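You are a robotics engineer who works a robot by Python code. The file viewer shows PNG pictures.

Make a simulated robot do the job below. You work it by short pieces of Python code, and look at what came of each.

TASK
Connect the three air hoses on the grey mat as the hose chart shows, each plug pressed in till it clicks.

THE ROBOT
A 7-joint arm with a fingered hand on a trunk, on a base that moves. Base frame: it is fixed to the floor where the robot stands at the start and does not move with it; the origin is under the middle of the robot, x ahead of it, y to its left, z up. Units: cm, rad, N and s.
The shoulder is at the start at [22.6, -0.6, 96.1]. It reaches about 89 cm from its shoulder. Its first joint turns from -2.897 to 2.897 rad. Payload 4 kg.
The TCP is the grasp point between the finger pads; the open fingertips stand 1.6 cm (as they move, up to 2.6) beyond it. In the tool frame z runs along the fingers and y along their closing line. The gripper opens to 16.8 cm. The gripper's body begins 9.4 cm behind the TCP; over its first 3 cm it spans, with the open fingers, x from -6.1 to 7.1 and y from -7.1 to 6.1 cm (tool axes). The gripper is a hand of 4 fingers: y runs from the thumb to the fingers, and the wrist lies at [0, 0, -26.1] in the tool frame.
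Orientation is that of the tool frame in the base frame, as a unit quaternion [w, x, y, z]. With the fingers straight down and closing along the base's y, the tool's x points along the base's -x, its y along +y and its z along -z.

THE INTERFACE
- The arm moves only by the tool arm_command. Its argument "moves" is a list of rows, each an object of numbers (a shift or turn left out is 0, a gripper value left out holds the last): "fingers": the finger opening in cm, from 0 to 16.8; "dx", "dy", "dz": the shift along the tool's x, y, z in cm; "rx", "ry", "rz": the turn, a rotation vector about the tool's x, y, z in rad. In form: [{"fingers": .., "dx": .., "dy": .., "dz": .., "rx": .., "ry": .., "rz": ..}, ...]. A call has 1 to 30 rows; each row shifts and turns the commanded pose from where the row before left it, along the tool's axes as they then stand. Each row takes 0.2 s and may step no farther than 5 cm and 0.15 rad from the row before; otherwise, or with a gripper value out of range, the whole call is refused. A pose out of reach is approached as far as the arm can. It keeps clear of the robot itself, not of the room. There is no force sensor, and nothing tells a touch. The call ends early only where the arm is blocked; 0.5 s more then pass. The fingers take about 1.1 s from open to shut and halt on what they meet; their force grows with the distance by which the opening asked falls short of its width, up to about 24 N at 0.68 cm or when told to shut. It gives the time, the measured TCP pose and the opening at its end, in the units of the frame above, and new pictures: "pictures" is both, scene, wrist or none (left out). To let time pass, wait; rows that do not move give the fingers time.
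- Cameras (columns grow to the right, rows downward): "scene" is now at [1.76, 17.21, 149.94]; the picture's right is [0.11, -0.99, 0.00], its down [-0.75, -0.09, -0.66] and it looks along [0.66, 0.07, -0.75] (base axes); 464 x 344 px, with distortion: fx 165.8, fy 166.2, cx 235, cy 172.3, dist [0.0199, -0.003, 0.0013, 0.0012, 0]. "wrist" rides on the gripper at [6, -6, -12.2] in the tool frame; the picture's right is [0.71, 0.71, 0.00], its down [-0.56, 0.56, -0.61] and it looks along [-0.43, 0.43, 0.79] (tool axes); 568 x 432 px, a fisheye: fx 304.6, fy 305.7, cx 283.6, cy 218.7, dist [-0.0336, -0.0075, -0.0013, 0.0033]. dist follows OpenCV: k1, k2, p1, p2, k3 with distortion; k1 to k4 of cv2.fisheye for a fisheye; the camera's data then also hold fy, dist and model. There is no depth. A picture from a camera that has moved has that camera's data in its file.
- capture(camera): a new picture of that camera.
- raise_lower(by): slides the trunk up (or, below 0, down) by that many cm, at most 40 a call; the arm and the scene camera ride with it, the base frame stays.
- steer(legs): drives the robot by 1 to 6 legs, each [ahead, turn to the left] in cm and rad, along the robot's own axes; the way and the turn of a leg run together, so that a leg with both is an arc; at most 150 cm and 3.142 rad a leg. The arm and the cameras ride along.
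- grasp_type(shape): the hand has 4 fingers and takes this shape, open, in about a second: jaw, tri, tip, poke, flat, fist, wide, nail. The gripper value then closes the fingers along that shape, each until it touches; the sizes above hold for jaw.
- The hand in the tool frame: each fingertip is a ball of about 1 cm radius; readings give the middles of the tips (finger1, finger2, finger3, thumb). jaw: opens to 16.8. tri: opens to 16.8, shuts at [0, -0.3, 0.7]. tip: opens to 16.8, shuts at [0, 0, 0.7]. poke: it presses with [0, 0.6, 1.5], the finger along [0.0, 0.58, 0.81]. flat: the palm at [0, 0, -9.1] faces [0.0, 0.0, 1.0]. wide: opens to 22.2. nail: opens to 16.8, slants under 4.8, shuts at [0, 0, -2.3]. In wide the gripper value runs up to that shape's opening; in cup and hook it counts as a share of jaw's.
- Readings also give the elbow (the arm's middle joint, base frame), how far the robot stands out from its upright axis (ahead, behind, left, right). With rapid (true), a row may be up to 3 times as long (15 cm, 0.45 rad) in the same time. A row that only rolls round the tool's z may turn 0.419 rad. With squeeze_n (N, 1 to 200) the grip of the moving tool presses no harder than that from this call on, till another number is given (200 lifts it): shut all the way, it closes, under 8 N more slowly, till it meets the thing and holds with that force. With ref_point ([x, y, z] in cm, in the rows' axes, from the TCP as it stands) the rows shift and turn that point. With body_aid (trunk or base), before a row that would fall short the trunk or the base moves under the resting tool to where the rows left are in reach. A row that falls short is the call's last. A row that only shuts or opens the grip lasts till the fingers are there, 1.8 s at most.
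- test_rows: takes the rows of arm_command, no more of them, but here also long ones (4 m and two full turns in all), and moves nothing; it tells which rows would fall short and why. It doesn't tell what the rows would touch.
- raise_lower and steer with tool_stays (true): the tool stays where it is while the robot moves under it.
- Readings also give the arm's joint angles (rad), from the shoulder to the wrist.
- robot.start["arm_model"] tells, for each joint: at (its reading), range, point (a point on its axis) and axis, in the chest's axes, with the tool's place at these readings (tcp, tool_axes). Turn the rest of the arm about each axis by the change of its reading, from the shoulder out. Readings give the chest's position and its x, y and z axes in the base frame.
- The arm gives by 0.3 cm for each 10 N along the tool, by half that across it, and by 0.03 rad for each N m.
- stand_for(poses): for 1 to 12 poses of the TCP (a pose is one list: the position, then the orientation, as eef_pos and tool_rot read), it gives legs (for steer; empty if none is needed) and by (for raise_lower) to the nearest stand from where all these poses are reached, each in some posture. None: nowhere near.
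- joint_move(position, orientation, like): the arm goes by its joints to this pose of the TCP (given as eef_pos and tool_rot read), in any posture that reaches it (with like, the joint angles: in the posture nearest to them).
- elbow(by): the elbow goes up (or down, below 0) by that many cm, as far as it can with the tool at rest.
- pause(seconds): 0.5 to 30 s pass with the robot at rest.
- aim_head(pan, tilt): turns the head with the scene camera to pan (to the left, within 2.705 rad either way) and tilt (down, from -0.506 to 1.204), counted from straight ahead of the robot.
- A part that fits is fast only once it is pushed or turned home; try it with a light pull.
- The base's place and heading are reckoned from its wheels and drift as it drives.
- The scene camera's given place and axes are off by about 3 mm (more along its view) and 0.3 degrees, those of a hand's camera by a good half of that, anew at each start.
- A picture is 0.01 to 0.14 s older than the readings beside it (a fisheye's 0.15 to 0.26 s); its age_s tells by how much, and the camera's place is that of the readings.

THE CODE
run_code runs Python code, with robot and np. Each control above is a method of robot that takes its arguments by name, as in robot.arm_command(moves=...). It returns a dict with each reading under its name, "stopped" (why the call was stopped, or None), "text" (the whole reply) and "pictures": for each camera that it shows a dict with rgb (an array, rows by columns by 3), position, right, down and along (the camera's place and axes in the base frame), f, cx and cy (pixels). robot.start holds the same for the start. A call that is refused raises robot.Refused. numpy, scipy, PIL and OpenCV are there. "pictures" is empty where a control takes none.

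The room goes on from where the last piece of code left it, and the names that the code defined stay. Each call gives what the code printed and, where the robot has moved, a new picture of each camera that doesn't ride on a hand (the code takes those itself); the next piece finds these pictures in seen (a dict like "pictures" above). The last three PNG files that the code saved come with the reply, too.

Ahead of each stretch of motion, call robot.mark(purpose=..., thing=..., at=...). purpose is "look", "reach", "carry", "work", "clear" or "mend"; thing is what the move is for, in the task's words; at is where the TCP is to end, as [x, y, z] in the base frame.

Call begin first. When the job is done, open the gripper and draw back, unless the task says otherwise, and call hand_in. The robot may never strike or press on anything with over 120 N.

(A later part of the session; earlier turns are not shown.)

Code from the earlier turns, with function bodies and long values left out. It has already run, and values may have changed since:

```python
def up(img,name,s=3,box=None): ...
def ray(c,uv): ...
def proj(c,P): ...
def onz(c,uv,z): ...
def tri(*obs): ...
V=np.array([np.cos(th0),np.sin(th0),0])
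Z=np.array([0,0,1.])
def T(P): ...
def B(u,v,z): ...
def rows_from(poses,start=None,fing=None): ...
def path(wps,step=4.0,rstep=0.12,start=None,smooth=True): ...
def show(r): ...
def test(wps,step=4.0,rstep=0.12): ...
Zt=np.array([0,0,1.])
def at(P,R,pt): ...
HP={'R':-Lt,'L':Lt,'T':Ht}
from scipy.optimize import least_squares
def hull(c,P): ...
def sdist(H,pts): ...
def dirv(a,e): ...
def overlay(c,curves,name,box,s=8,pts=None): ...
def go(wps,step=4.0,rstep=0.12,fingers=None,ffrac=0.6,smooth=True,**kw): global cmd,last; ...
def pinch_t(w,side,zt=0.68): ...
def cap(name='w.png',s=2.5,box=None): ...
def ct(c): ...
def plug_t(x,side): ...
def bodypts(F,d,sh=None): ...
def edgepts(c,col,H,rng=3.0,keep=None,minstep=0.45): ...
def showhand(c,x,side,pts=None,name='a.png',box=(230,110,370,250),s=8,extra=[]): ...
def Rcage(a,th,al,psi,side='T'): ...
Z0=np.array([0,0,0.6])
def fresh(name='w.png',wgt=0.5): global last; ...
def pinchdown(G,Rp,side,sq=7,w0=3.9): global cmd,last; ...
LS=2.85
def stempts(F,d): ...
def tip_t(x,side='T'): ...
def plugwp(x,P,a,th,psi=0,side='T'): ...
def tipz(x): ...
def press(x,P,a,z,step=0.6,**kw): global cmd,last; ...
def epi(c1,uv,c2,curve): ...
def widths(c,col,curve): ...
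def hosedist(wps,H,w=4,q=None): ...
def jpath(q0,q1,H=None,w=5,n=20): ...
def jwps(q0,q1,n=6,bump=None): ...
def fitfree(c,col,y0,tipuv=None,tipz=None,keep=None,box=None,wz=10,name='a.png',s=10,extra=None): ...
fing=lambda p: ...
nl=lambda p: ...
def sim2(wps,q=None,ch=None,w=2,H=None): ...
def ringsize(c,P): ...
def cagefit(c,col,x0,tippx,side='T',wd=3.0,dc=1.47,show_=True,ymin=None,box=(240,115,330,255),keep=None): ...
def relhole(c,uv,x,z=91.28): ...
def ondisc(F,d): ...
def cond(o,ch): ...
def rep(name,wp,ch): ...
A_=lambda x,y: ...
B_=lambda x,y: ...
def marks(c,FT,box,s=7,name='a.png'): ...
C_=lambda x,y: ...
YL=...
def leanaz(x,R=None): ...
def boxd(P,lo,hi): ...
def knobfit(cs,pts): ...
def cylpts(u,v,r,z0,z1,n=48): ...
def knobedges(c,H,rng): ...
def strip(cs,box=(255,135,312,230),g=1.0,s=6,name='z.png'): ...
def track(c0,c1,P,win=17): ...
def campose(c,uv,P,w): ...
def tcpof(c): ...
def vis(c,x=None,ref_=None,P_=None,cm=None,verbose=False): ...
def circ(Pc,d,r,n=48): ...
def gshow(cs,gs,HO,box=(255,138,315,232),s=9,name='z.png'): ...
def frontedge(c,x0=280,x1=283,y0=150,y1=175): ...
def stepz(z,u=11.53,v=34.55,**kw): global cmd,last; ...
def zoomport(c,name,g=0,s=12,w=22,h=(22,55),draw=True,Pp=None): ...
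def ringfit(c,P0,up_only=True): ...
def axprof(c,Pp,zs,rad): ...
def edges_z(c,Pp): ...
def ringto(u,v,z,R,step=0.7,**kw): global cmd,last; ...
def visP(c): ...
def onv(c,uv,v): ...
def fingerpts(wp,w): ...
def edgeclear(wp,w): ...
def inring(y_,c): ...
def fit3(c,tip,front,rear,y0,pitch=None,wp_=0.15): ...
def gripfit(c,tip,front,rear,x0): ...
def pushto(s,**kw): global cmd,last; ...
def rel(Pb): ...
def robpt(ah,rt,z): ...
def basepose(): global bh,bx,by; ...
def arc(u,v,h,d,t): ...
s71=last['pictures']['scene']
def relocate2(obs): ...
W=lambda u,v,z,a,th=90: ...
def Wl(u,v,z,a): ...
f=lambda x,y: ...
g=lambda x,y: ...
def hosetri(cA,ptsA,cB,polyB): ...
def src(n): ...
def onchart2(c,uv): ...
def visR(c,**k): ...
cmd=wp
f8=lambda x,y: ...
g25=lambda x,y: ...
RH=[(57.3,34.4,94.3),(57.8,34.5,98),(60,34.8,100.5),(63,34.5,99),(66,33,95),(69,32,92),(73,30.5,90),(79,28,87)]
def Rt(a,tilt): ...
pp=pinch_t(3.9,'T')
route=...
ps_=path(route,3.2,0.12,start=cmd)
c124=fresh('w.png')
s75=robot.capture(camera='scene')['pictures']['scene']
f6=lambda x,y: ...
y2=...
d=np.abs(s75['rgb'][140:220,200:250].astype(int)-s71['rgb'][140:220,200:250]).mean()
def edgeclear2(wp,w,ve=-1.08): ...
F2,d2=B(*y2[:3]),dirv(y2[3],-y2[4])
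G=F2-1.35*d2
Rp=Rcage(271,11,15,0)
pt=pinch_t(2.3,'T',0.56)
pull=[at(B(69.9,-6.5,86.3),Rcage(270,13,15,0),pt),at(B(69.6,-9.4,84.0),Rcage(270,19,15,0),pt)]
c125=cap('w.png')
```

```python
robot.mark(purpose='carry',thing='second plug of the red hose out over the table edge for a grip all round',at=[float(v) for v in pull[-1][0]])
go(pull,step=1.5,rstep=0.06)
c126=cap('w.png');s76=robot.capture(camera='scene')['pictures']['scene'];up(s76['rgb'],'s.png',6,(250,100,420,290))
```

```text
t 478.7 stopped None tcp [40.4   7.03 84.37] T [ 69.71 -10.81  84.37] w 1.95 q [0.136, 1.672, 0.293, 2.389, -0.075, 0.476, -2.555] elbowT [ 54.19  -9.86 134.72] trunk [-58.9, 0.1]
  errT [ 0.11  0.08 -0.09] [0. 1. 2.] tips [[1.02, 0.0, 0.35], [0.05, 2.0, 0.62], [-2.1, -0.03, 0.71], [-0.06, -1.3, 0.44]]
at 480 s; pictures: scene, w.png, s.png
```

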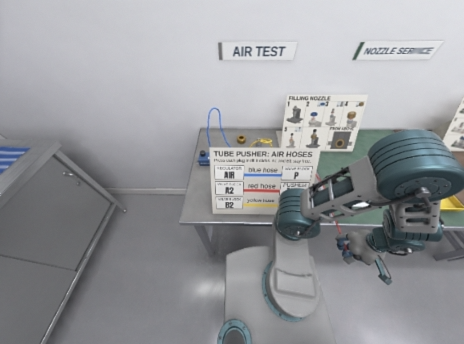

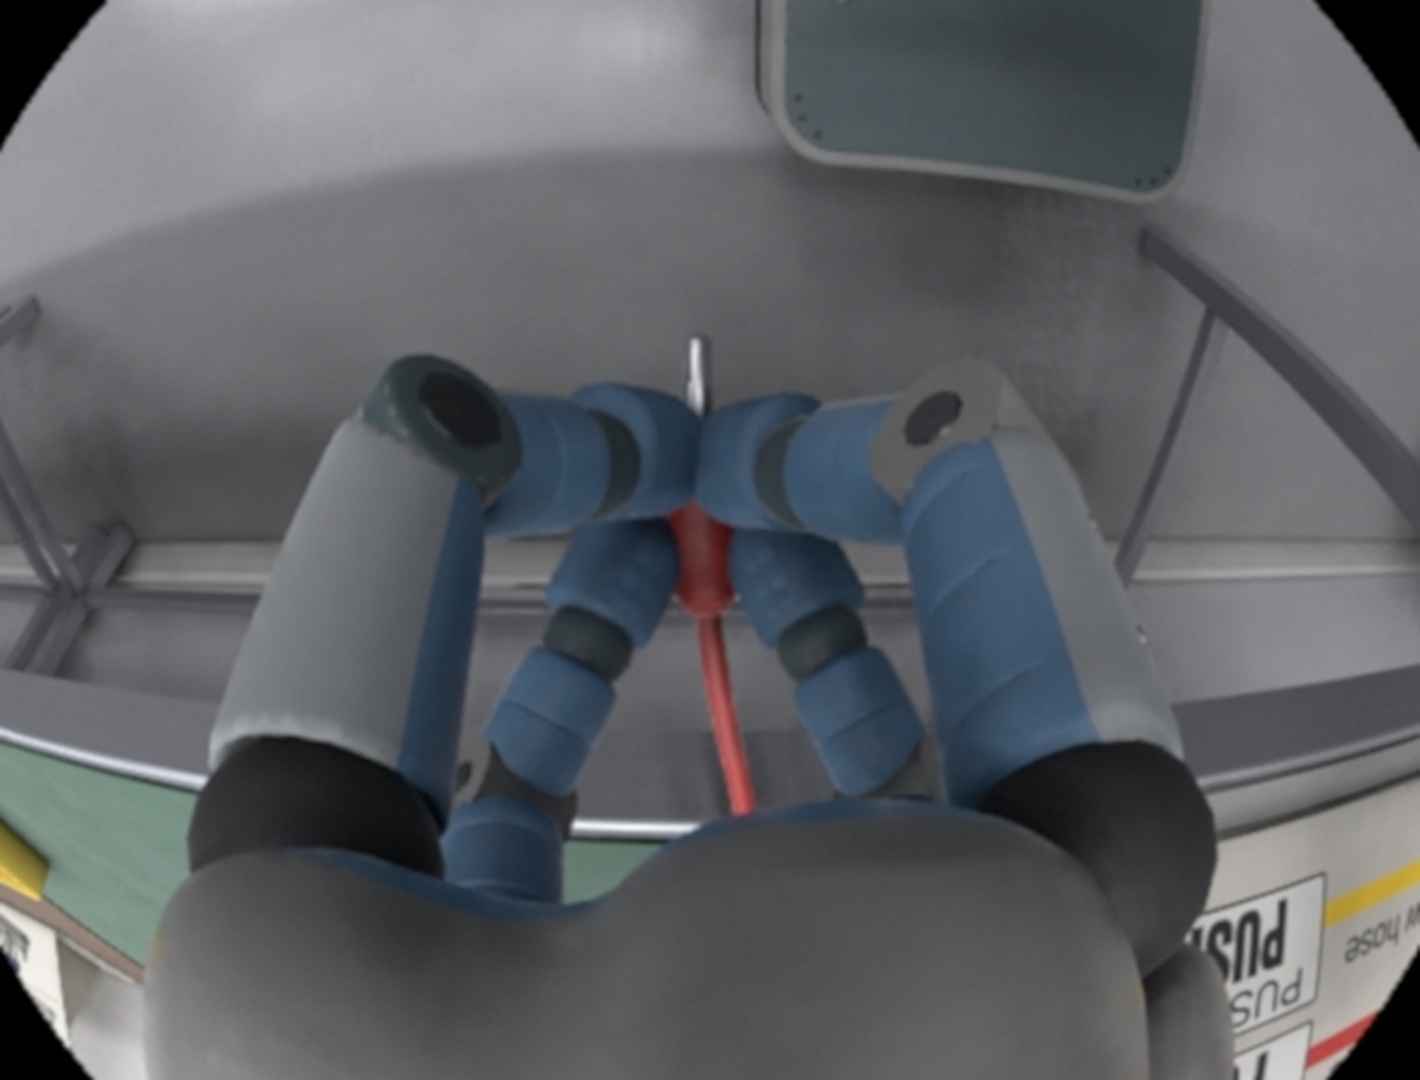

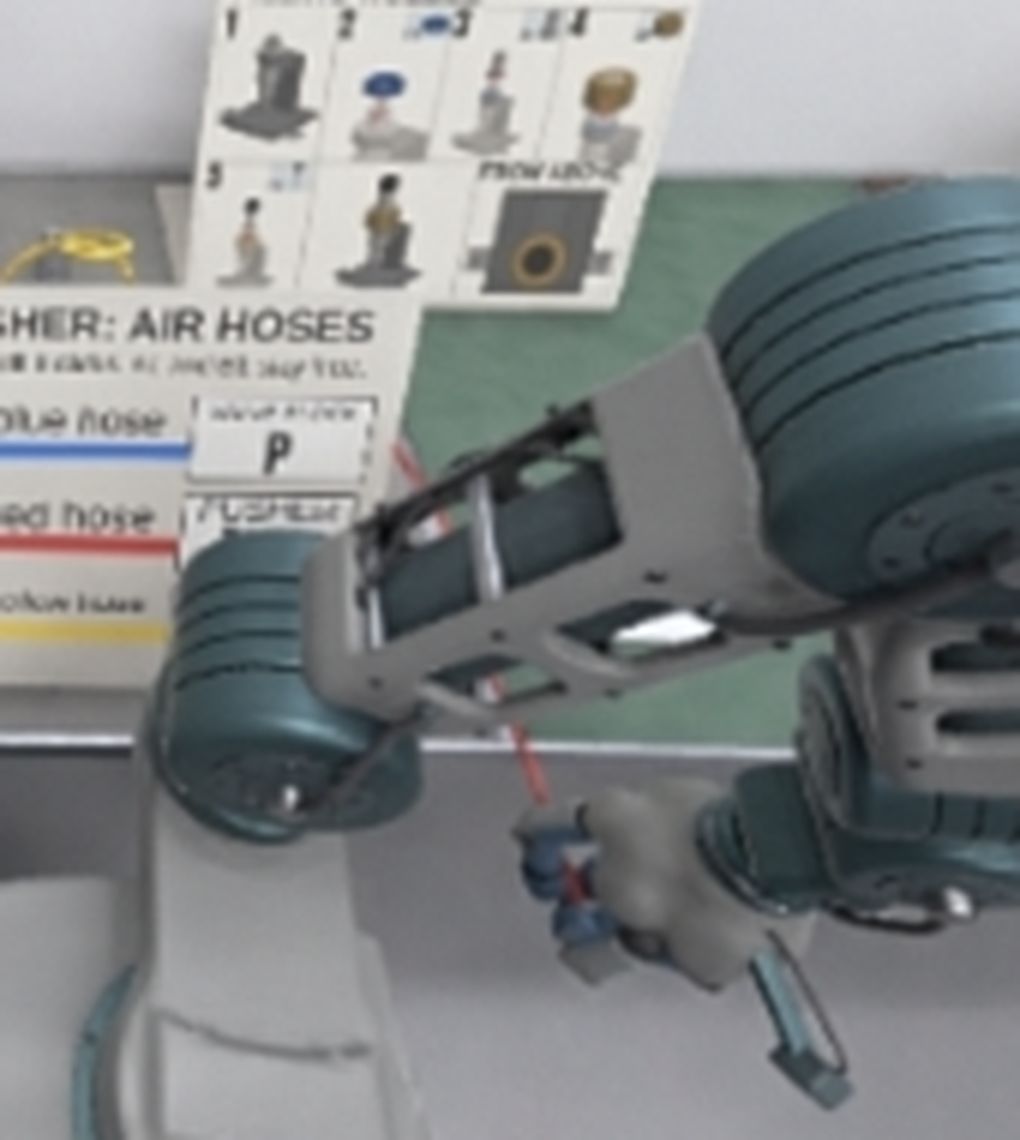

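```python
robot.mark(purpose='reach',thing='second plug of the red hose: change the pinch for a grip all round',at=[float(v) for v in B(69.3,-7.5,82.3)])
last=robot.arm_command(moves=[{'fingers':3.7}],squeeze_n=200);show(last);print(last['fingertips'])
c127=cap('w.png');s77=robot.capture(camera='scene')['pictures']['scene'];up(s77['rgb'],'s.png',10,(310,200,400,290))
c127b=cap('w2.png');print(np.abs(c127['rgb'][100:330,240:330].astype(int)-c127b['rgb'][100:330,240:330]).mean())
```

```text
t 481.1 stopped None tcp [40.38  7.02 84.37] T [ 69.71 -10.83  84.37] w 3.72 q [0.136, 1.67, 0.293, 2.389, -0.075, 0.476, -2.553] elbowT [ 54.19  -9.86 134.72] trunk [-58.9, 0.1]
[[2.81, -0.03, 0.68], [-0.05, 2.87, 0.54], [-2.77, -0.05, 0.69], [-0.01, -2.81, 0.68]]
10.270917874396135
at 482 s; pictures: scene, w.png, s.png, w2.png
```

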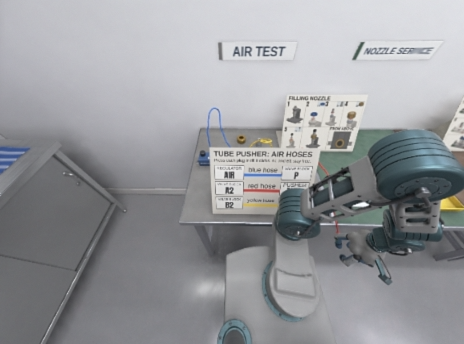

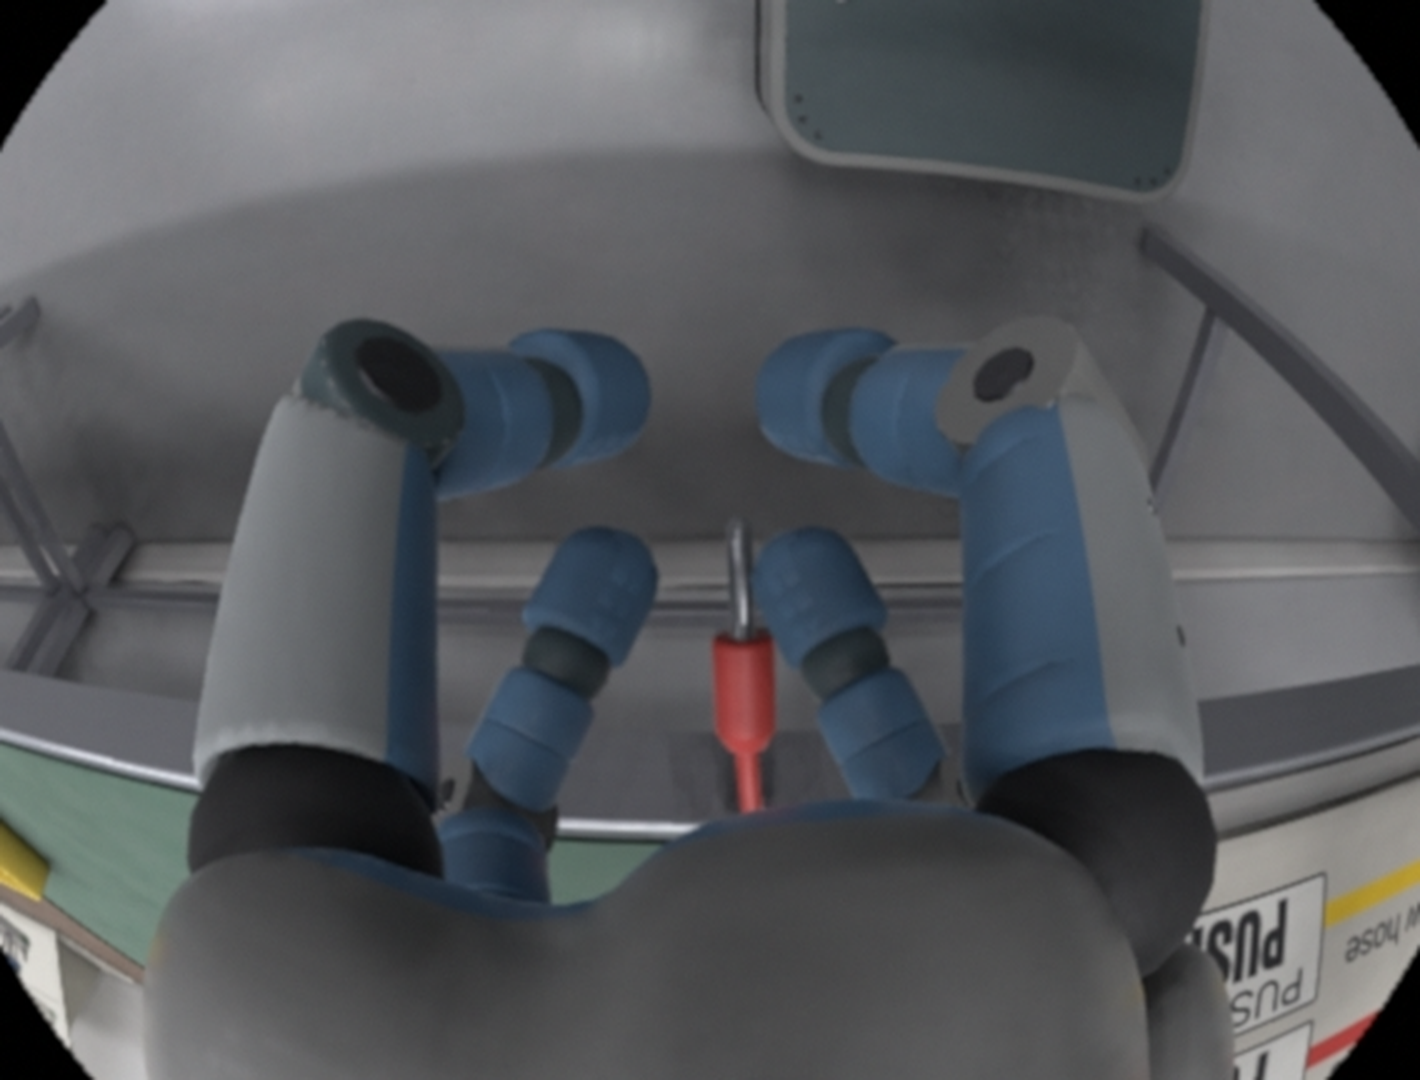

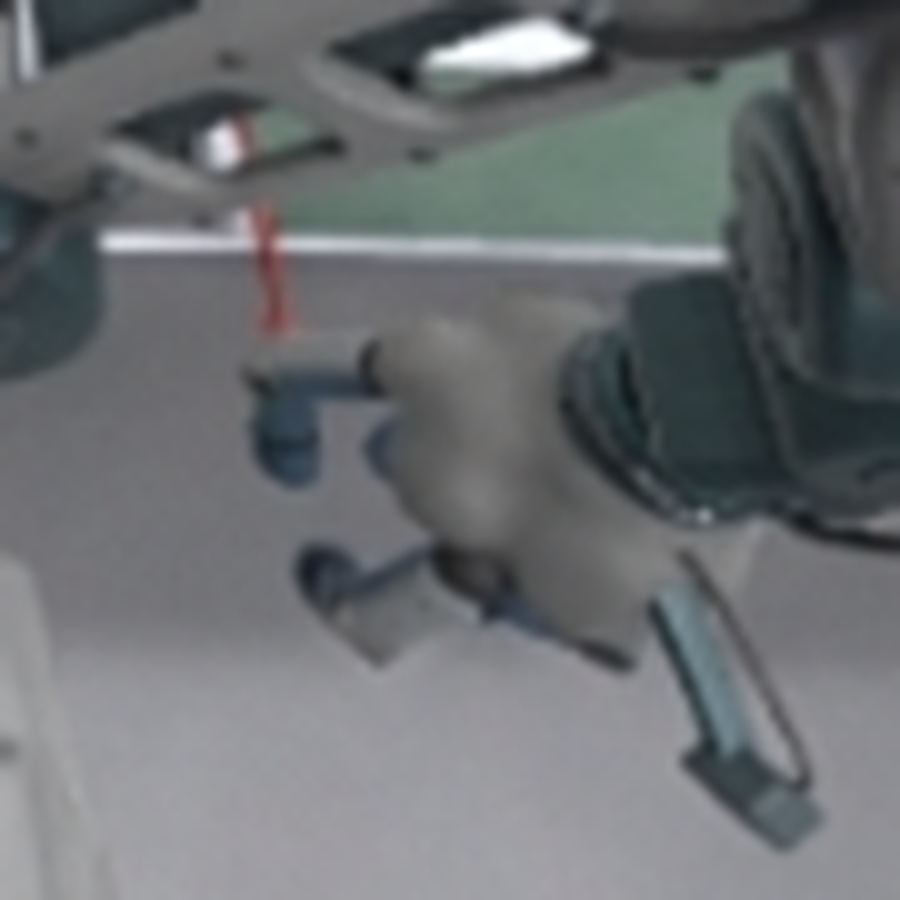

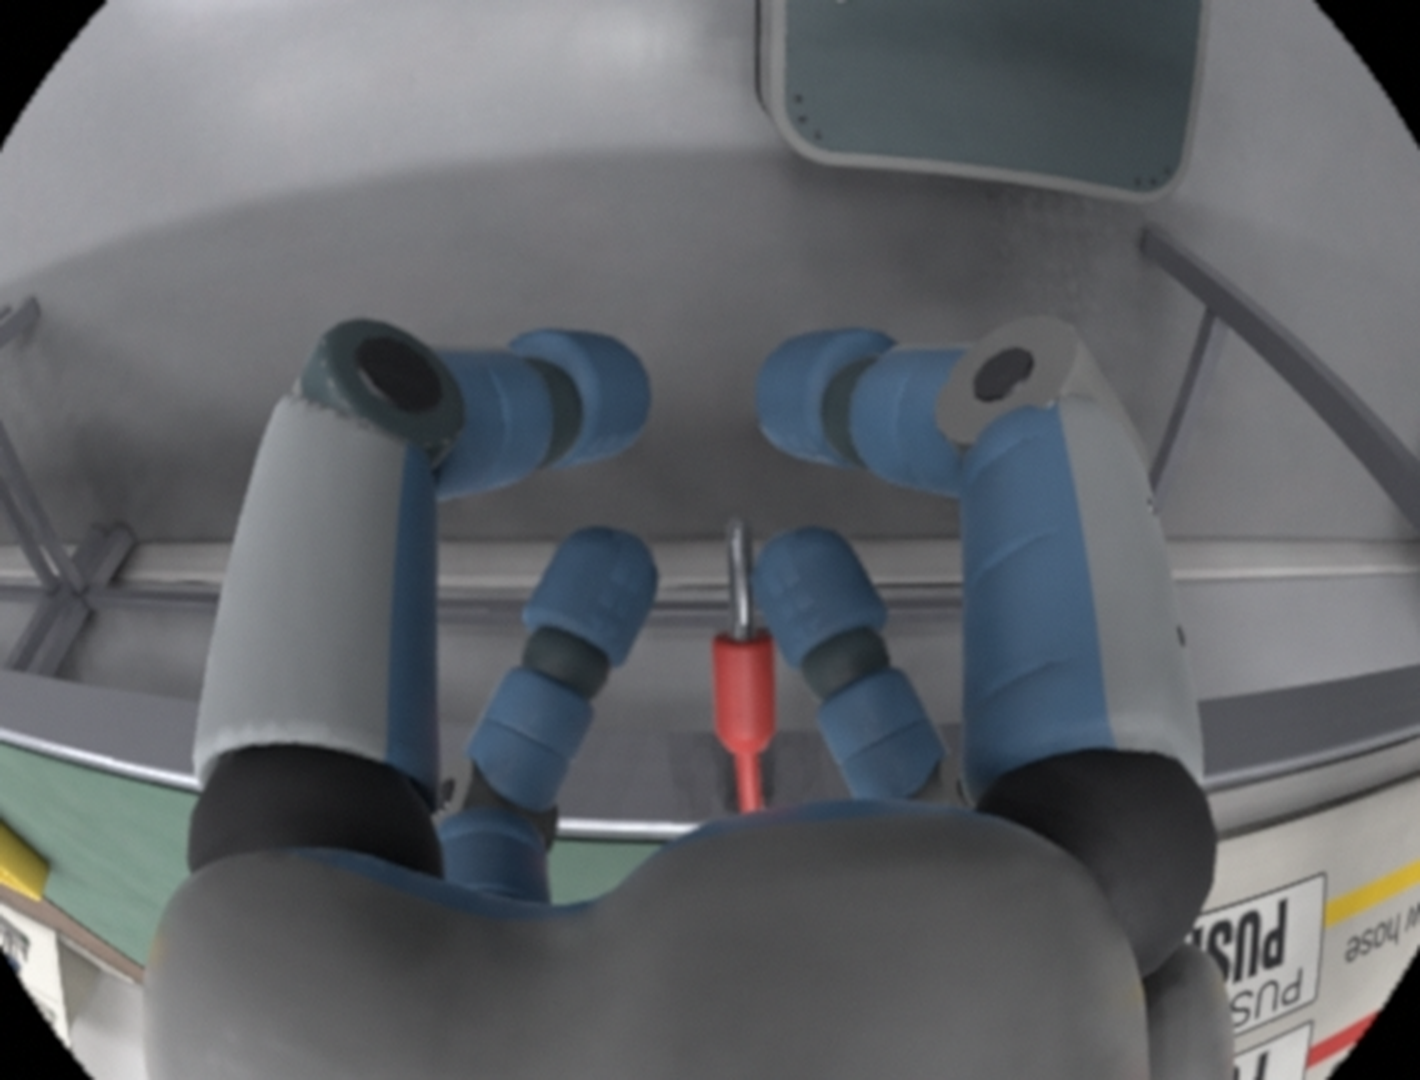

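```python
y3=fitfree(c127b,'r',[68.7,-6.3,83.6,270,35],np.array(g25(738,520)),None,keep=lambda p:p[1]<299,box=(262,195,330,330),s=8)
print(T(c127b['position']),'edge',[T(onz(c127b,g25(*p),86.25)) for p in [(600,821),(680,822),(50,742),(1300,762)]])
f10=lambda x,y:(310+x/10-.5,200+y/10-.5)
print(tri((s77,f10(276,328)),(c127b,g25(746,755))),T(tri((s77,f10(276,328)),(c127b,g25(746,755)))[0]))
def rearplane(y):
    F,d=B(*y[:3]),dirv(y[3],-y[4]);return T(F-2.95*d)
print(rearplane(y3))
```

```text
plug [ 68.86  -5.99  83.28 272.83  48.55] tip [68.96 -7.87 81.14] rear [68.77 -4.04 85.49] res 0.58 112
[ 69.75 -20.38  95.95] edge [array([72.7 , -1.79, 86.25]), array([70.51, -1.82, 86.25]), array([95.04, -1.85, 86.25]), array([48.41, -1.34, 86.25])]
(array([46.55, 11.27, 84.7 ]), [array([ 0.9, -0.7]), array([ 5.2, -5.1])]) [68.4  -3.46 84.7 ]
[68.77 -4.04 85.49]
at 482 s; pictures: a.png
```

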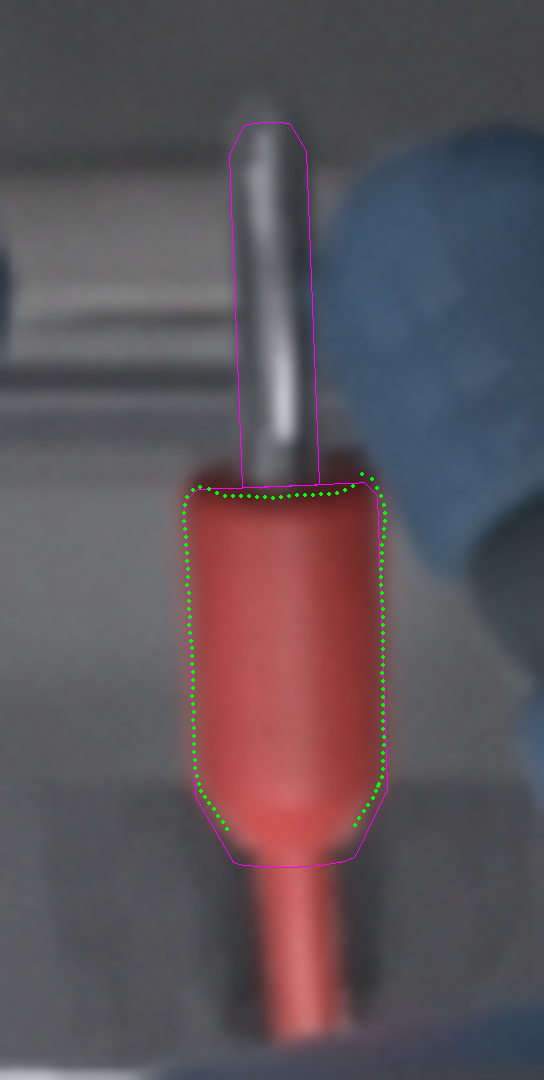

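```python
def line2(cA,pA,cB,pB):
    a,b=T(cA['position']),T(cB['position']);da=ray(cA,pA);db=ray(cB,pB);da=np.array([da@V,da[2]]);db=np.array([db@V,db[2]])
    t=np.linalg.solve(np.c_[da,-db],b[1:]-a[1:]);return a[1:]+t[0]*da
print('band front',line2(c124,g25(600,497),c127b,g25(620,821)),line2(c124,g25(600,497),c125,g25(520,603)))
print('mat edge',line2(c124,g25(680,520),c127b,g25(620,841)),line2(c124,g25(680,520),c125,g25(520,632)))
z8=lambda x,y:np.array([262+x/8-.5,195+y/8-.5])
def res(y):
    F,d=B(*y[:3]),dirv(y[3],-y[4]);c=c127b
    rim=proj(c,circ(F,d,0.74));cone=proj(c,circ(F-2.42*d,d,0.76));H=hull(c,bodypts(F,d)).reshape(-1,2);st=proj(c,stempts(F,d))
    r=[rim[:,1].min()-z8(0,462)[1],rim[:,1].max()-z8(0,513)[1],rim[:,0].min()-z8(183,0)[0],rim[:,0].max()-z8(386,0)[0],
       cone[:,0].min()-z8(195,0)[0],cone[:,0].max()-z8(383,0)[0],cone[:,1].max()-z8(0,806)[1],st[:,1].min()-z8(0,104)[1],proj(c,F+LS*d)[0]-z8(266,0)[0],0.5*(H[:,1].max()-z8(0,852)[1])]
    return np.array(r)
s_=least_squares(res,[68.8,-6.3,83.6,272,32],jac=lambda y:np.array([(res(y+h)-res(y-h))/(2*h.sum()) for h in np.diag([.01,.01,.01,.2,.2])]).T);y3=s_.x;print(y3,np.round(s_.fun,1),rearplane(y3))
F,d=B(*y3[:3]),dirv(y3[3],-y3[4])
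overlay(c127b,[hull(c127b,bodypts(F,d)),hull(c127b,stempts(F,d)),proj(c127b,circ(F,d,0.74))],'a.png',(262,195,330,345),7)
```

```text
band front [-0.9  85.77] [-0.94 85.87]
mat edge [-0.3  86.13] [-0.35 86.23]
[ 68.88  -6.37  83.57 272.75  32.4 ] [-0.8 -0.4  0.3 -1.   0.   0.4  0.6  0.5  0.3  0.4] [68.76 -3.89 85.15]
at 482 s; pictures: a.png
```

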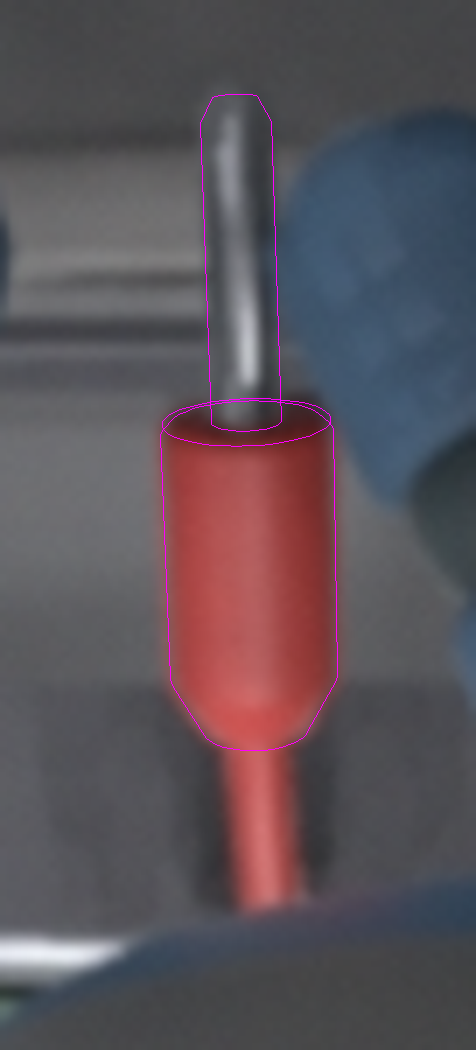

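```python
def edgeclear2(wp,w,ve=-0.9):
    out=[]
    for f in fingerpts(wp,w):
        d1=np.hypot(np.maximum(ve+0.3-f[:,1],0),np.maximum(f[:,2]-85.95,0))-0.3;d2=np.hypot(np.maximum(-0.33-f[:,1],0),np.maximum(f[:,2]-86.5,0))
        out.append(round(float((np.minimum(d1,d2)-1.1).min()),2))
    return min(out)
F3,d3=B(*y3[:3]),dirv(y3[3],-y3[4])
for al in (34,38,42):
    wp=at(F3-1.1*d3,Rcage(272,32,al,0),Z0);print(al,[edgeclear2(wp,w) for w in (3.7,3.3,2.3)])
st1=at(F3-1.05*d3,Rcage(272,32,36,0),Z0)
mid=(B(68.92,-9.3,84.6),Rcage(271,30,30,0))
lift=[at(B(68.8,-5.9,86.2),Rcage(272,17,40,0),Z0),at(B(68.8,-5.9,88.0),Rcage(272,7,48,0),Z0),at(B(68.8,-5.8,89.3),Rcage(272,2,55,0),Z0)]
q=sim2([mid,st1]+lift,w=2.2)
print([edgeclear2(w_,2.1) for w_ in lift]);test([mid,st1]+lift)
```

```text
34 [0.22, 0.32, 0.55]
38 [-0.05, 0.04, 0.28]
42 [-0.33, -0.23, -0.02]
[68.9 -9.3 84.6] q [ 0.06  1.6   0.28  2.4  -0.    0.46 -2.46] err 0.00 marg 0.17 sv 12.5 dq 0.05 [(4.4, 'table', 'prox'), (10.3, 'chart1', 'prox'), (27.5, 'washer', 'prox')]
[68.8 -5.4 84.7] q [-0.02  1.46  0.31  2.34  0.08  0.5  -2.29] err 0.00 marg 0.19 sv 12.6 dq 0.09 [(1.0, 'table', 'dist'), (7.3, 'chart1', 'prox'), (23.4, 'washer', 'prox')]
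[68.8 -5.7 86.8] q [-0.11  1.2   0.42  2.19  0.46  0.66 -2.17] err 0.00 marg 0.24 sv 12.7 dq 0.06 [(1.0, 'table', 'dist'), (6.8, 'chart1', 'prox'), (21.6, 'washer', 'palm')]
[68.8 -5.5 88.5] q [-0.1   0.95  0.63  2.03  0.82  0.82 -2.18] err 0.02 marg 0.39 sv 11.3 dq 0.06 [(1.1, 'table', 'dist'), (2.0, 'chart1', 'J5'), (16.9, 'washer', 'J6')]
[68.8 -5.3 89.7] q [-0.04  0.75  0.79  1.91  1.07  0.91 -2.25] err 0.02 marg 0.40 sv 9.7 dq 0.06 [(-2.2, 'chart1', 'J5'), (1.2, 'table', 'dist'), (12.6, 'washer', 'J6')]
[0.85, 1.06, 1.3]
10 every row is in reach
fingertips at the last pose, as now bent (base frame): [[42.5, 11.2, 90.9], [44.7, 12.3, 87.8], [46.4, 8.7, 87.8], [44.2, 7.7, 90.9]]
at 482 s; pictures: scene
```

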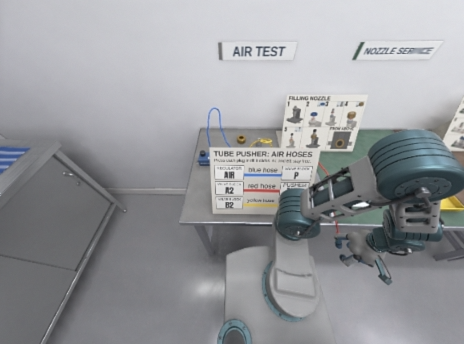

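```python
st1=at(F3-1.0*d3,Rcage(272,32,35,0),Z0)
ps_=path([mid,st1],1.2,0.06,start=cmd);fg=[None]*len(ps_);fg[-2]=3.35
last=robot.arm_command(moves=rows_from(ps_,start=cmd,fing=fg));cmd=st1;show(last);print(last['fingertips'])
c128=fresh('w.png')
up(np.clip(c128['rgb']*1.4,0,255).astype(np.uint8),'z.png',8,(225,110,345,260))
print(proj(c128,[F3+LS*d3,F3,F3-2.95*d3]))
```

```text
t 483.1 stopped None tcp [44.95 10.   84.72] T [68.89 -5.44 84.72] w 3.26 q [-0.01, 1.468, 0.311, 2.346, 0.059, 0.49, -2.299] elbowT [ 52.25  -5.78 134.21] trunk [-58.9, 0.1]
[[2.43, 0.05, 0.73], [0.0, 2.64, 0.62], [-2.49, 0.03, 0.63], [-0.07, -2.61, 0.67]]
[[281.46 123.24]
 [282.19 177.78]
 [283.01 236.4 ]]
at 484 s; pictures: scene, w.png, z.png
```

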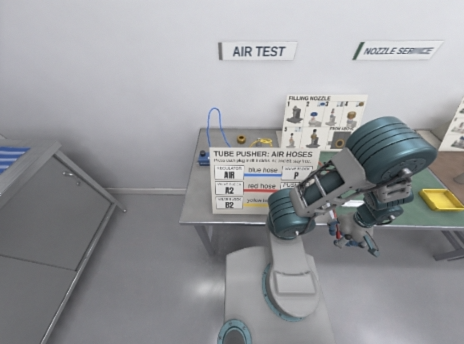

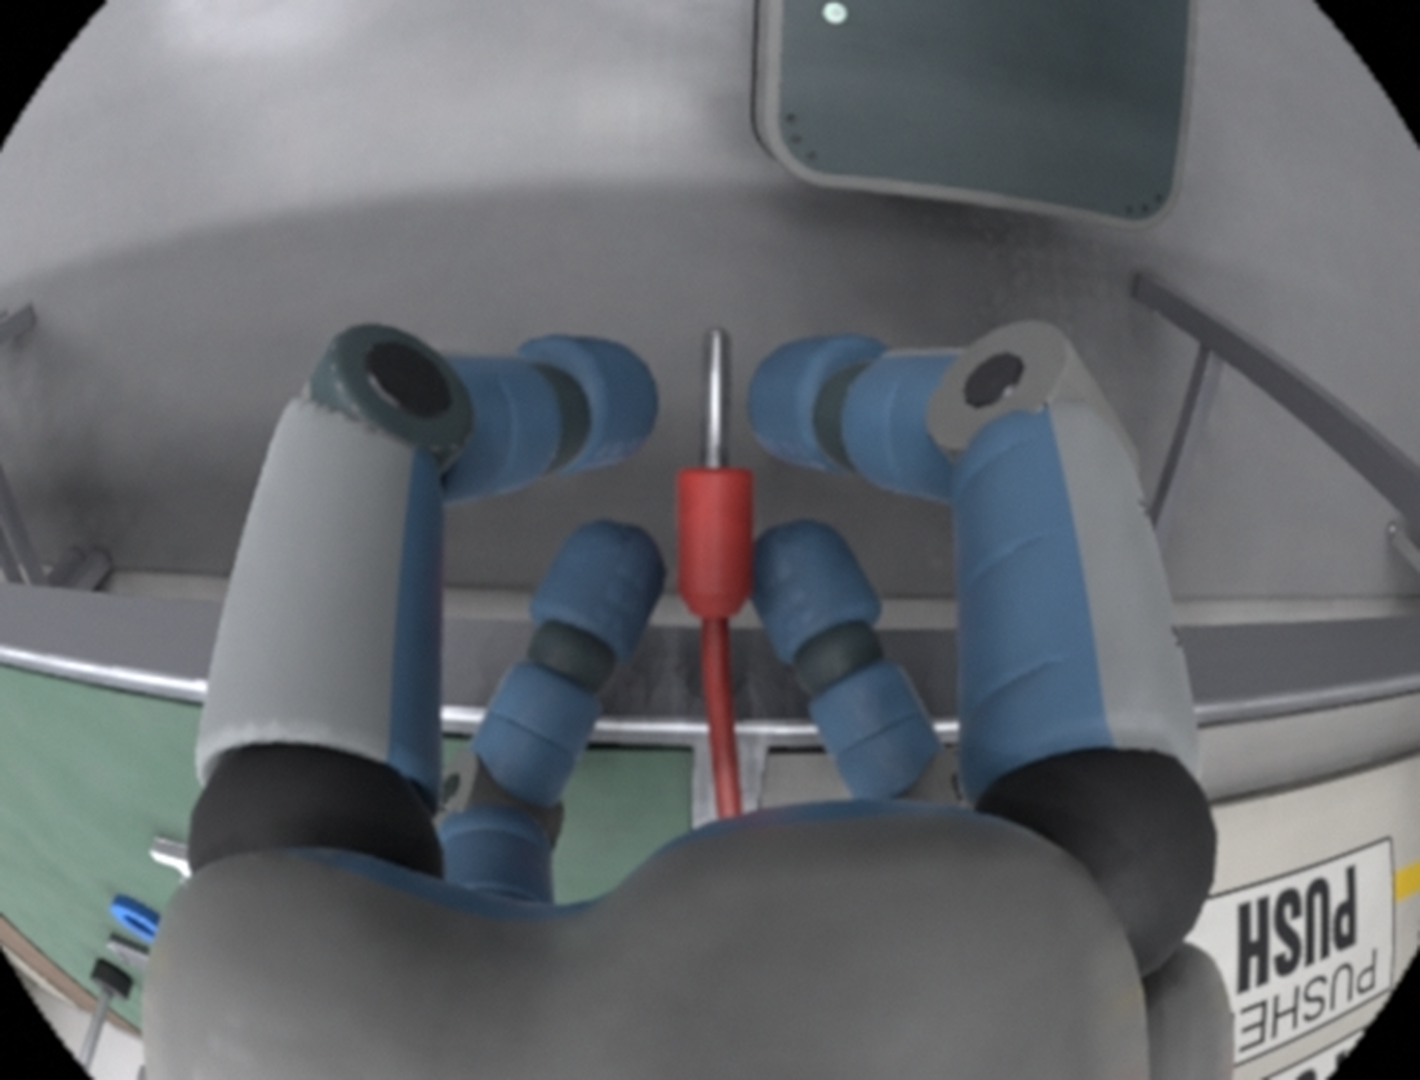

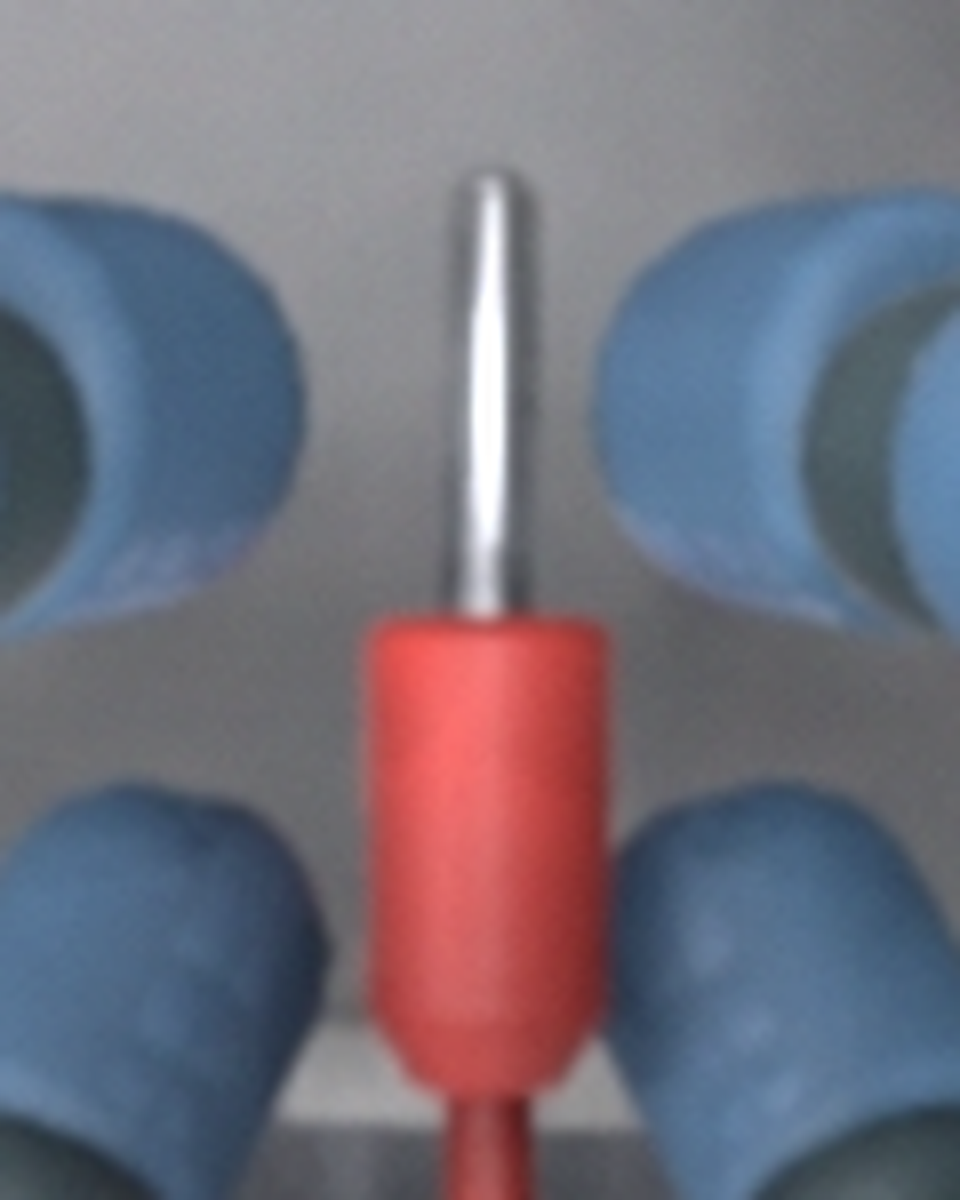

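```python
y4=fitfree(c128,'r',[68.7,-5.9,83.6,272,33],np.array([286.2,131.0]),None,keep=lambda p:p[1]<243 and not (p[0]>297 and p[1]>215),box=(250,120,320,260),s=8)
x_=inring(y4,c128)
F4,d4=B(*y4[:3]),dirv(y4[3],-y4[4]);print('seen from before',proj(c127b,[F4+LS*d4,F4,F4-2.95*d4]),proj(c127b,[F3+LS*d3,F3,F3-2.95*d3]))
for a,b in zip(proj(c127b,[F3+LS*d3,F3,F3-2.95*d3]),proj(c128,[F4+LS*d4,F4,F4-2.95*d4])):
    P_,r_=tri((c127b,a),(c128,b));print(T(P_),r_)
print('edge',line2(c124,g25(600,497),c128,g25(650,718)),line2(c127b,g25(620,821),c128,g25(650,718)),T(onz(c128,g25(693,748),86.3)),T(onz(c128,g25(765,750),86.3)))
```

```text
plug [ 68.69  -5.96  83.83 271.41  24.57] tip [68.75 -8.55 82.64] rear [68.62 -3.27 85.05] res 0.08 115
x [ 0.36  0.22  0.85 27.52  0.5 ] ring behind front 0.43 off axis [ 0.21 -0.02  0.05]
tips behind [-1.32  2.06  2.01 -1.18] dist [1.76 1.86 2.22 2.28]
seen from before [[299.48 217.99]
 [299.72 262.25]
 [299.73 302.3 ]] [[295.09 208.39]
 [296.7  254.69]
 [298.05 298.54]]
[68.83 -8.05 81.16] [array([ 1.8, -0.1]), array([-2.1,  0.1])]
[68.73 -5.26 82.58] [array([ 1.2, -0.1]), array([-1.4,  0.1])]
[68.64 -2.71 84.37] [array([ 0.7, -0.1]), array([-0.8,  0. ])]
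edge [-0.98 85.97] [-0.57 85.6 ] [69.   -0.39 86.3 ] [67.4  -0.36 86.3 ]
at 484 s; pictures: a.png
```

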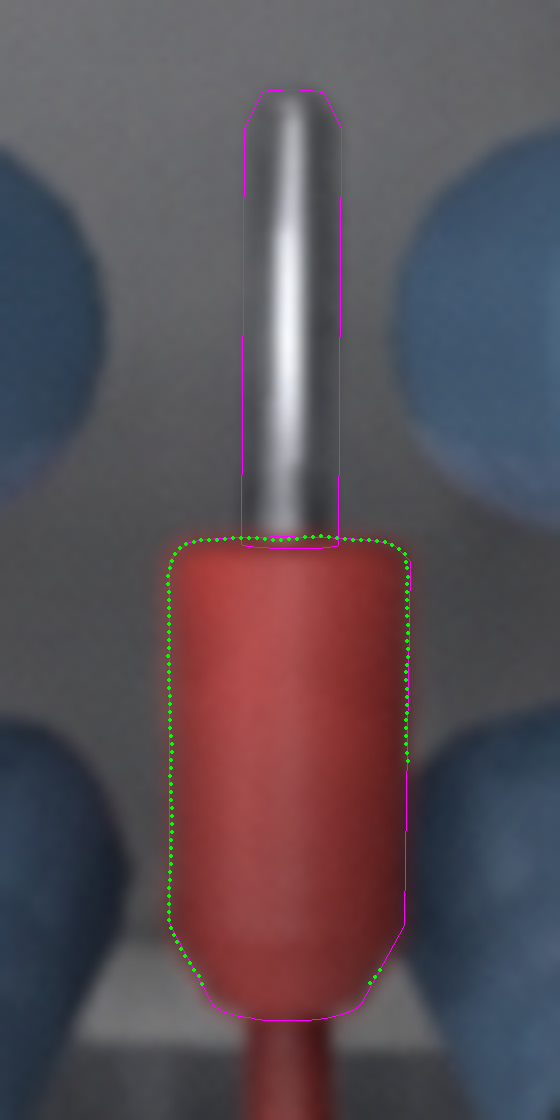

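```python
def vpt(w,al):
    a=(w/2+.95)/2**.5;dep=np.sqrt(max(1.68**2-a*a,0));al=np.radians(al);hp=HP['T']
    return Z0-a*hp+dep*(np.sin(al)*hp-np.cos(al)*Zt)
off=tcpof(c128)[0]-cmd[0];print(T(cmd[0]+off)-T(cmd[0]))
Pv=F4-2.25*d4-off;print(T(Pv))
tv=T(Pv)
w0=at(Pv,Rcage(271,26,29,0),vpt(2.45,29));print(T(w0[0])-T(cmd[0]),edgeclear2(w0,3.0),edgeclear2(w0,2.45))
L1=at(B(tv[0],-4.35,86.6),Rcage(270,10,33,0),vpt(2.45,33))
L2=at(B(tv[0]+0.2,-4.45,88.5),Rcage(268,3,45,0),vpt(2.1,45))
for w_,ww in ((L1,2.45),(L2,2.1)): print(edgeclear2(w_,ww))
q=sim2([w0,L1,L2],w=2.2)
L3=at(B(tv[0]+0.5,-4.45,89.2),Rcage(263,1,53,0),vpt(2.1,53));print(edgeclear2(L3,2.1));q=sim2([L3],q=q,w=2.1)
r=rows_from([w0],start=cmd);r[0]['fingers']=2.9
last=robot.arm_command(moves=r+[{'fingers':2.45}]);cmd=w0;print(last['gripper_width'],last['fingertips'])
c129=cap('w.png')
up(np.clip(c129['rgb']*1.4,0,255).astype(np.uint8),'z.png',8,(225,110,345,260))
```

```text
[ 0.05 -0.05 -0.05]
[68.58 -3.86 84.81]
[-0.23  0.43  0.18] 0.12 0.26
0.92
1.32
[68.6 -5.1 84.9] q [-0.02  1.47  0.3   2.35  0.06  0.5  -2.27] err 0.01 marg 0.22 sv 12.7 dq 0.03 [(0.9, 'table', 'dist'), (7.0, 'chart1', 'prox'), (23.1, 'washer', 'prox')]
[68.6 -5.4 87.1] q [-0.11  1.2   0.41  2.18  0.46  0.69 -2.14] err 0.00 marg 0.23 sv 12.7 dq 0.07 [(1.0, 'table', 'dist'), (6.7, 'chart1', 'prox'), (21.4, 'washer', 'palm')]
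[68.8 -5.1 89. ] q [-0.07  0.9   0.65  1.98  0.86  0.89 -2.16] err 0.00 marg 0.40 sv 10.8 dq 0.07 [(1.3, 'table', 'dist'), (1.9, 'chart1', 'J5'), (16.9, 'washer', 'J6')]
1.35
[69.  -4.8 89.8] q [ 0.05  0.7   0.82  1.82  1.1   1.03 -2.23] err 0.02 marg 0.37 sv 8.6 dq 0.06 [(0.9, 'chart1', 'J5'), (1.5, 'table', 'dist'), (13.8, 'washer', 'J6')]
2.79 [[0.96, 0.09, -0.18], [-0.03, 1.47, 0.3], [-1.9, 0.01, 0.33], [0.06, -1.26, 0.16]]
at 485 s; pictures: scene, w.png, z.png
```

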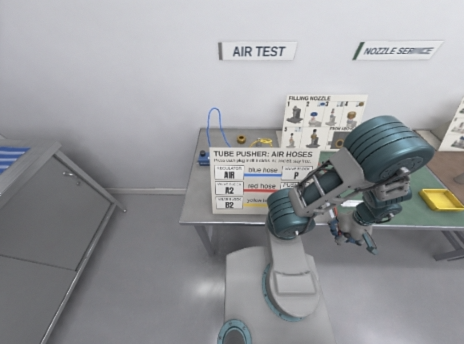

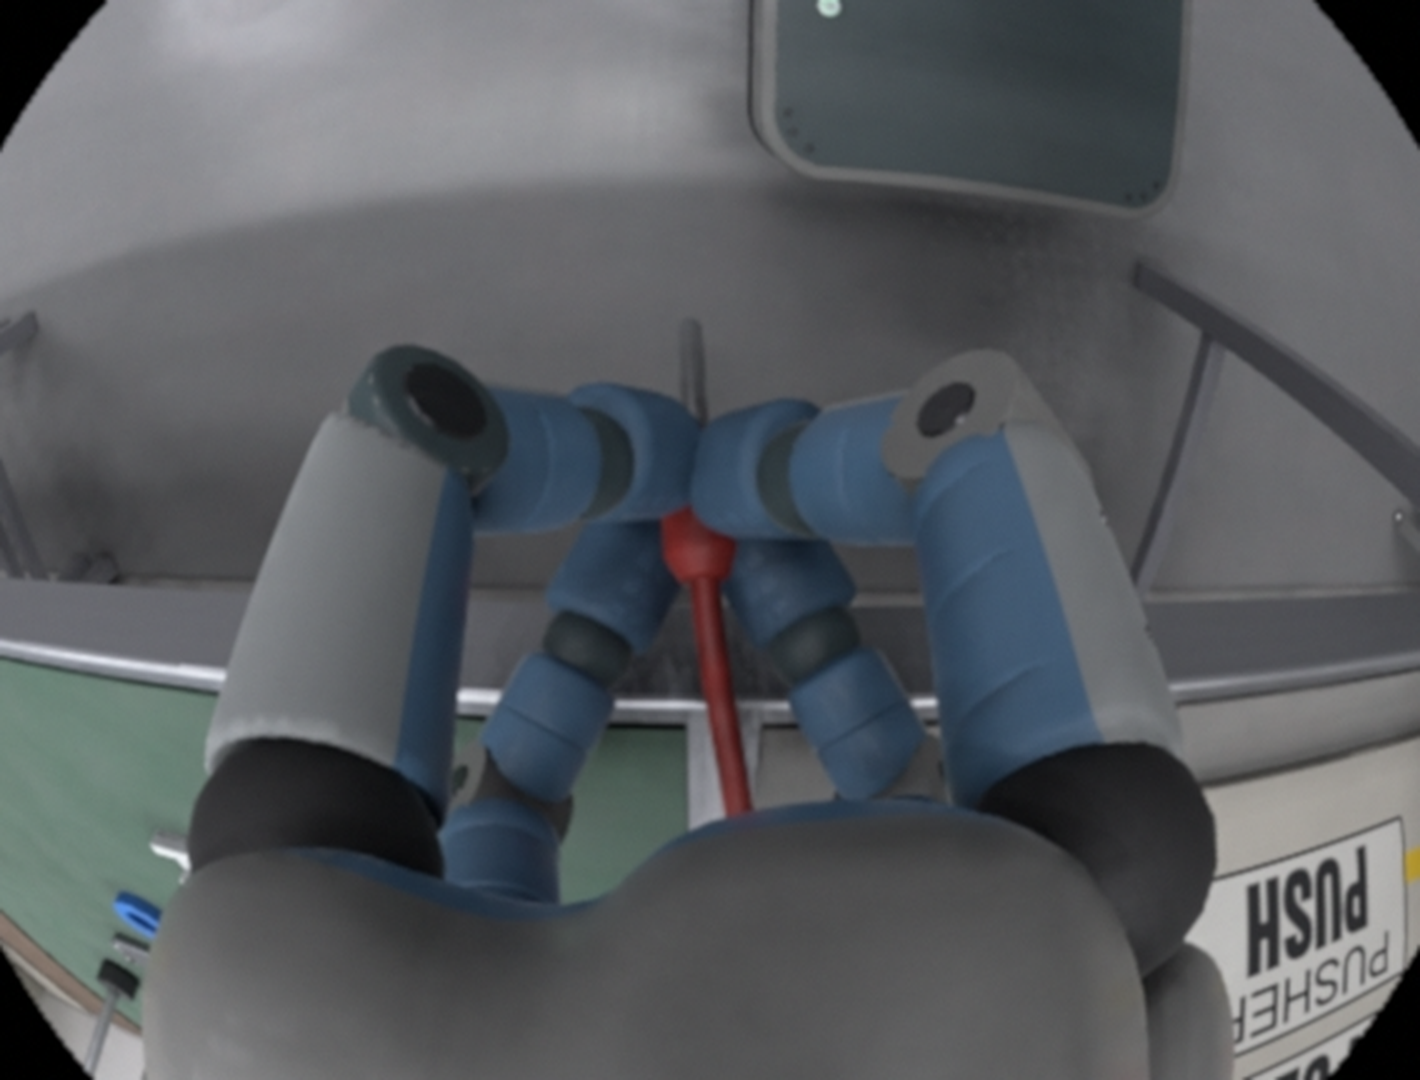

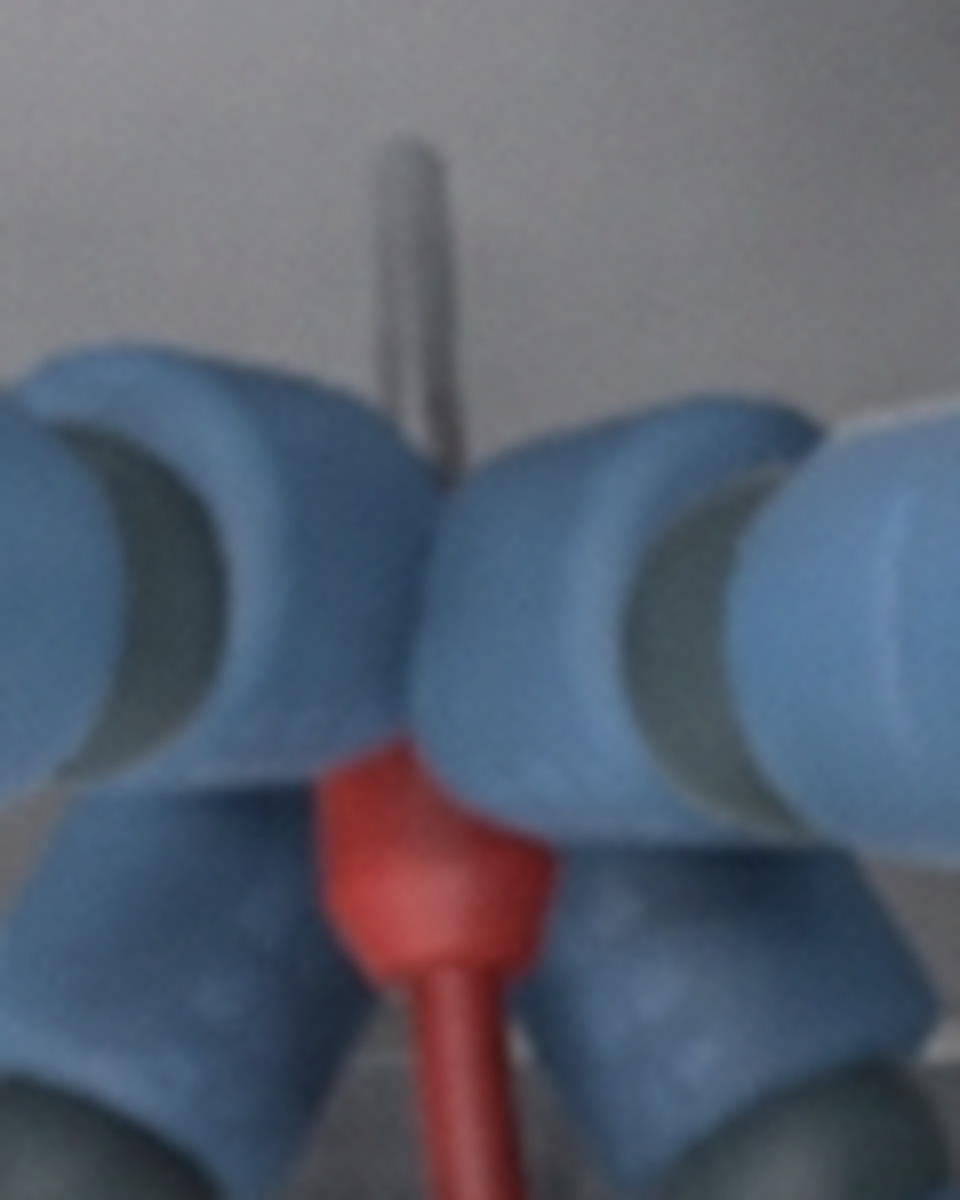

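```python
c130=fresh('w.png');show(last);print(last['fingertips'])
cT=ct(c130);tp=np.array(last['fingertips'])
def fitgrip2(c,tip,rear,x0,width=None):
    cT=ct(c);tp=np.array(last['fingertips'])
    pts=None
    x=np.array(x0,float)
    for k in range(2):
        F,d=plug_t(x,'T');pts=edgepts(cT,'r',hull(cT,bodypts(F,d)),3.0,lambda p:p[1]>rear[1]-13 and abs(p[0]-rear[0])>7)
        def res(x):
            F,d=plug_t(x,'T');dist=np.linalg.norm(np.cross(tp-F,d),axis=1)
            return np.array([*(proj(cT,F+LS*d)-tip),*(proj(cT,F-2.95*d)-rear),*(0.3*sdist(hull(cT,bodypts(F,d)),pts)),*(3*(dist-1.45))])
        s_=least_squares(res,x,jac=lambda y:np.array([(res(y+h)-res(y-h))/(2*h.sum()) for h in np.diag([.01,.01,.01,.2,.2])]).T);x=s_.x
    F,d=plug_t(x,'T');print(x,'s %.2f'%((F-Z0)@d),'behind',(F-tp)@d,'dist',np.linalg.norm(np.cross(tp-F,d),axis=1),'res',np.round(s_.fun[:4],1));showhand(c,x,'T',pts,'a.png',(240,115,330,260),8);return x
x2=fitgrip2(c130,np.array([275.8,128.5]),np.array([281.8,229.0]),[0.6,0,1.3,45,-3])
```

```text
t 485.9 stopped None tcp [45.18 10.44 84.82] T [68.59 -5.04 84.82] w 2.97 q [-0.019, 1.461, 0.302, 2.346, 0.059, 0.501, -2.265] elbowT [ 51.92  -5.24 134.47] trunk [-58.9, 0.1]
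[[1.09, 0.04, 0.07], [-0.03, 1.67, 0.31], [-1.83, 0.04, 0.51], [0.03, -1.53, 0.21]]
[ 0.69 -0.14  1.58 53.72 -3.55] s 1.20 behind [1.24 2.22 1.98 0.8 ] dist [1.27 1.39 1.59 1.51] res [0.1 0.1 0.6 1.2]
at 486 s; pictures: scene, w.png, a.png
```

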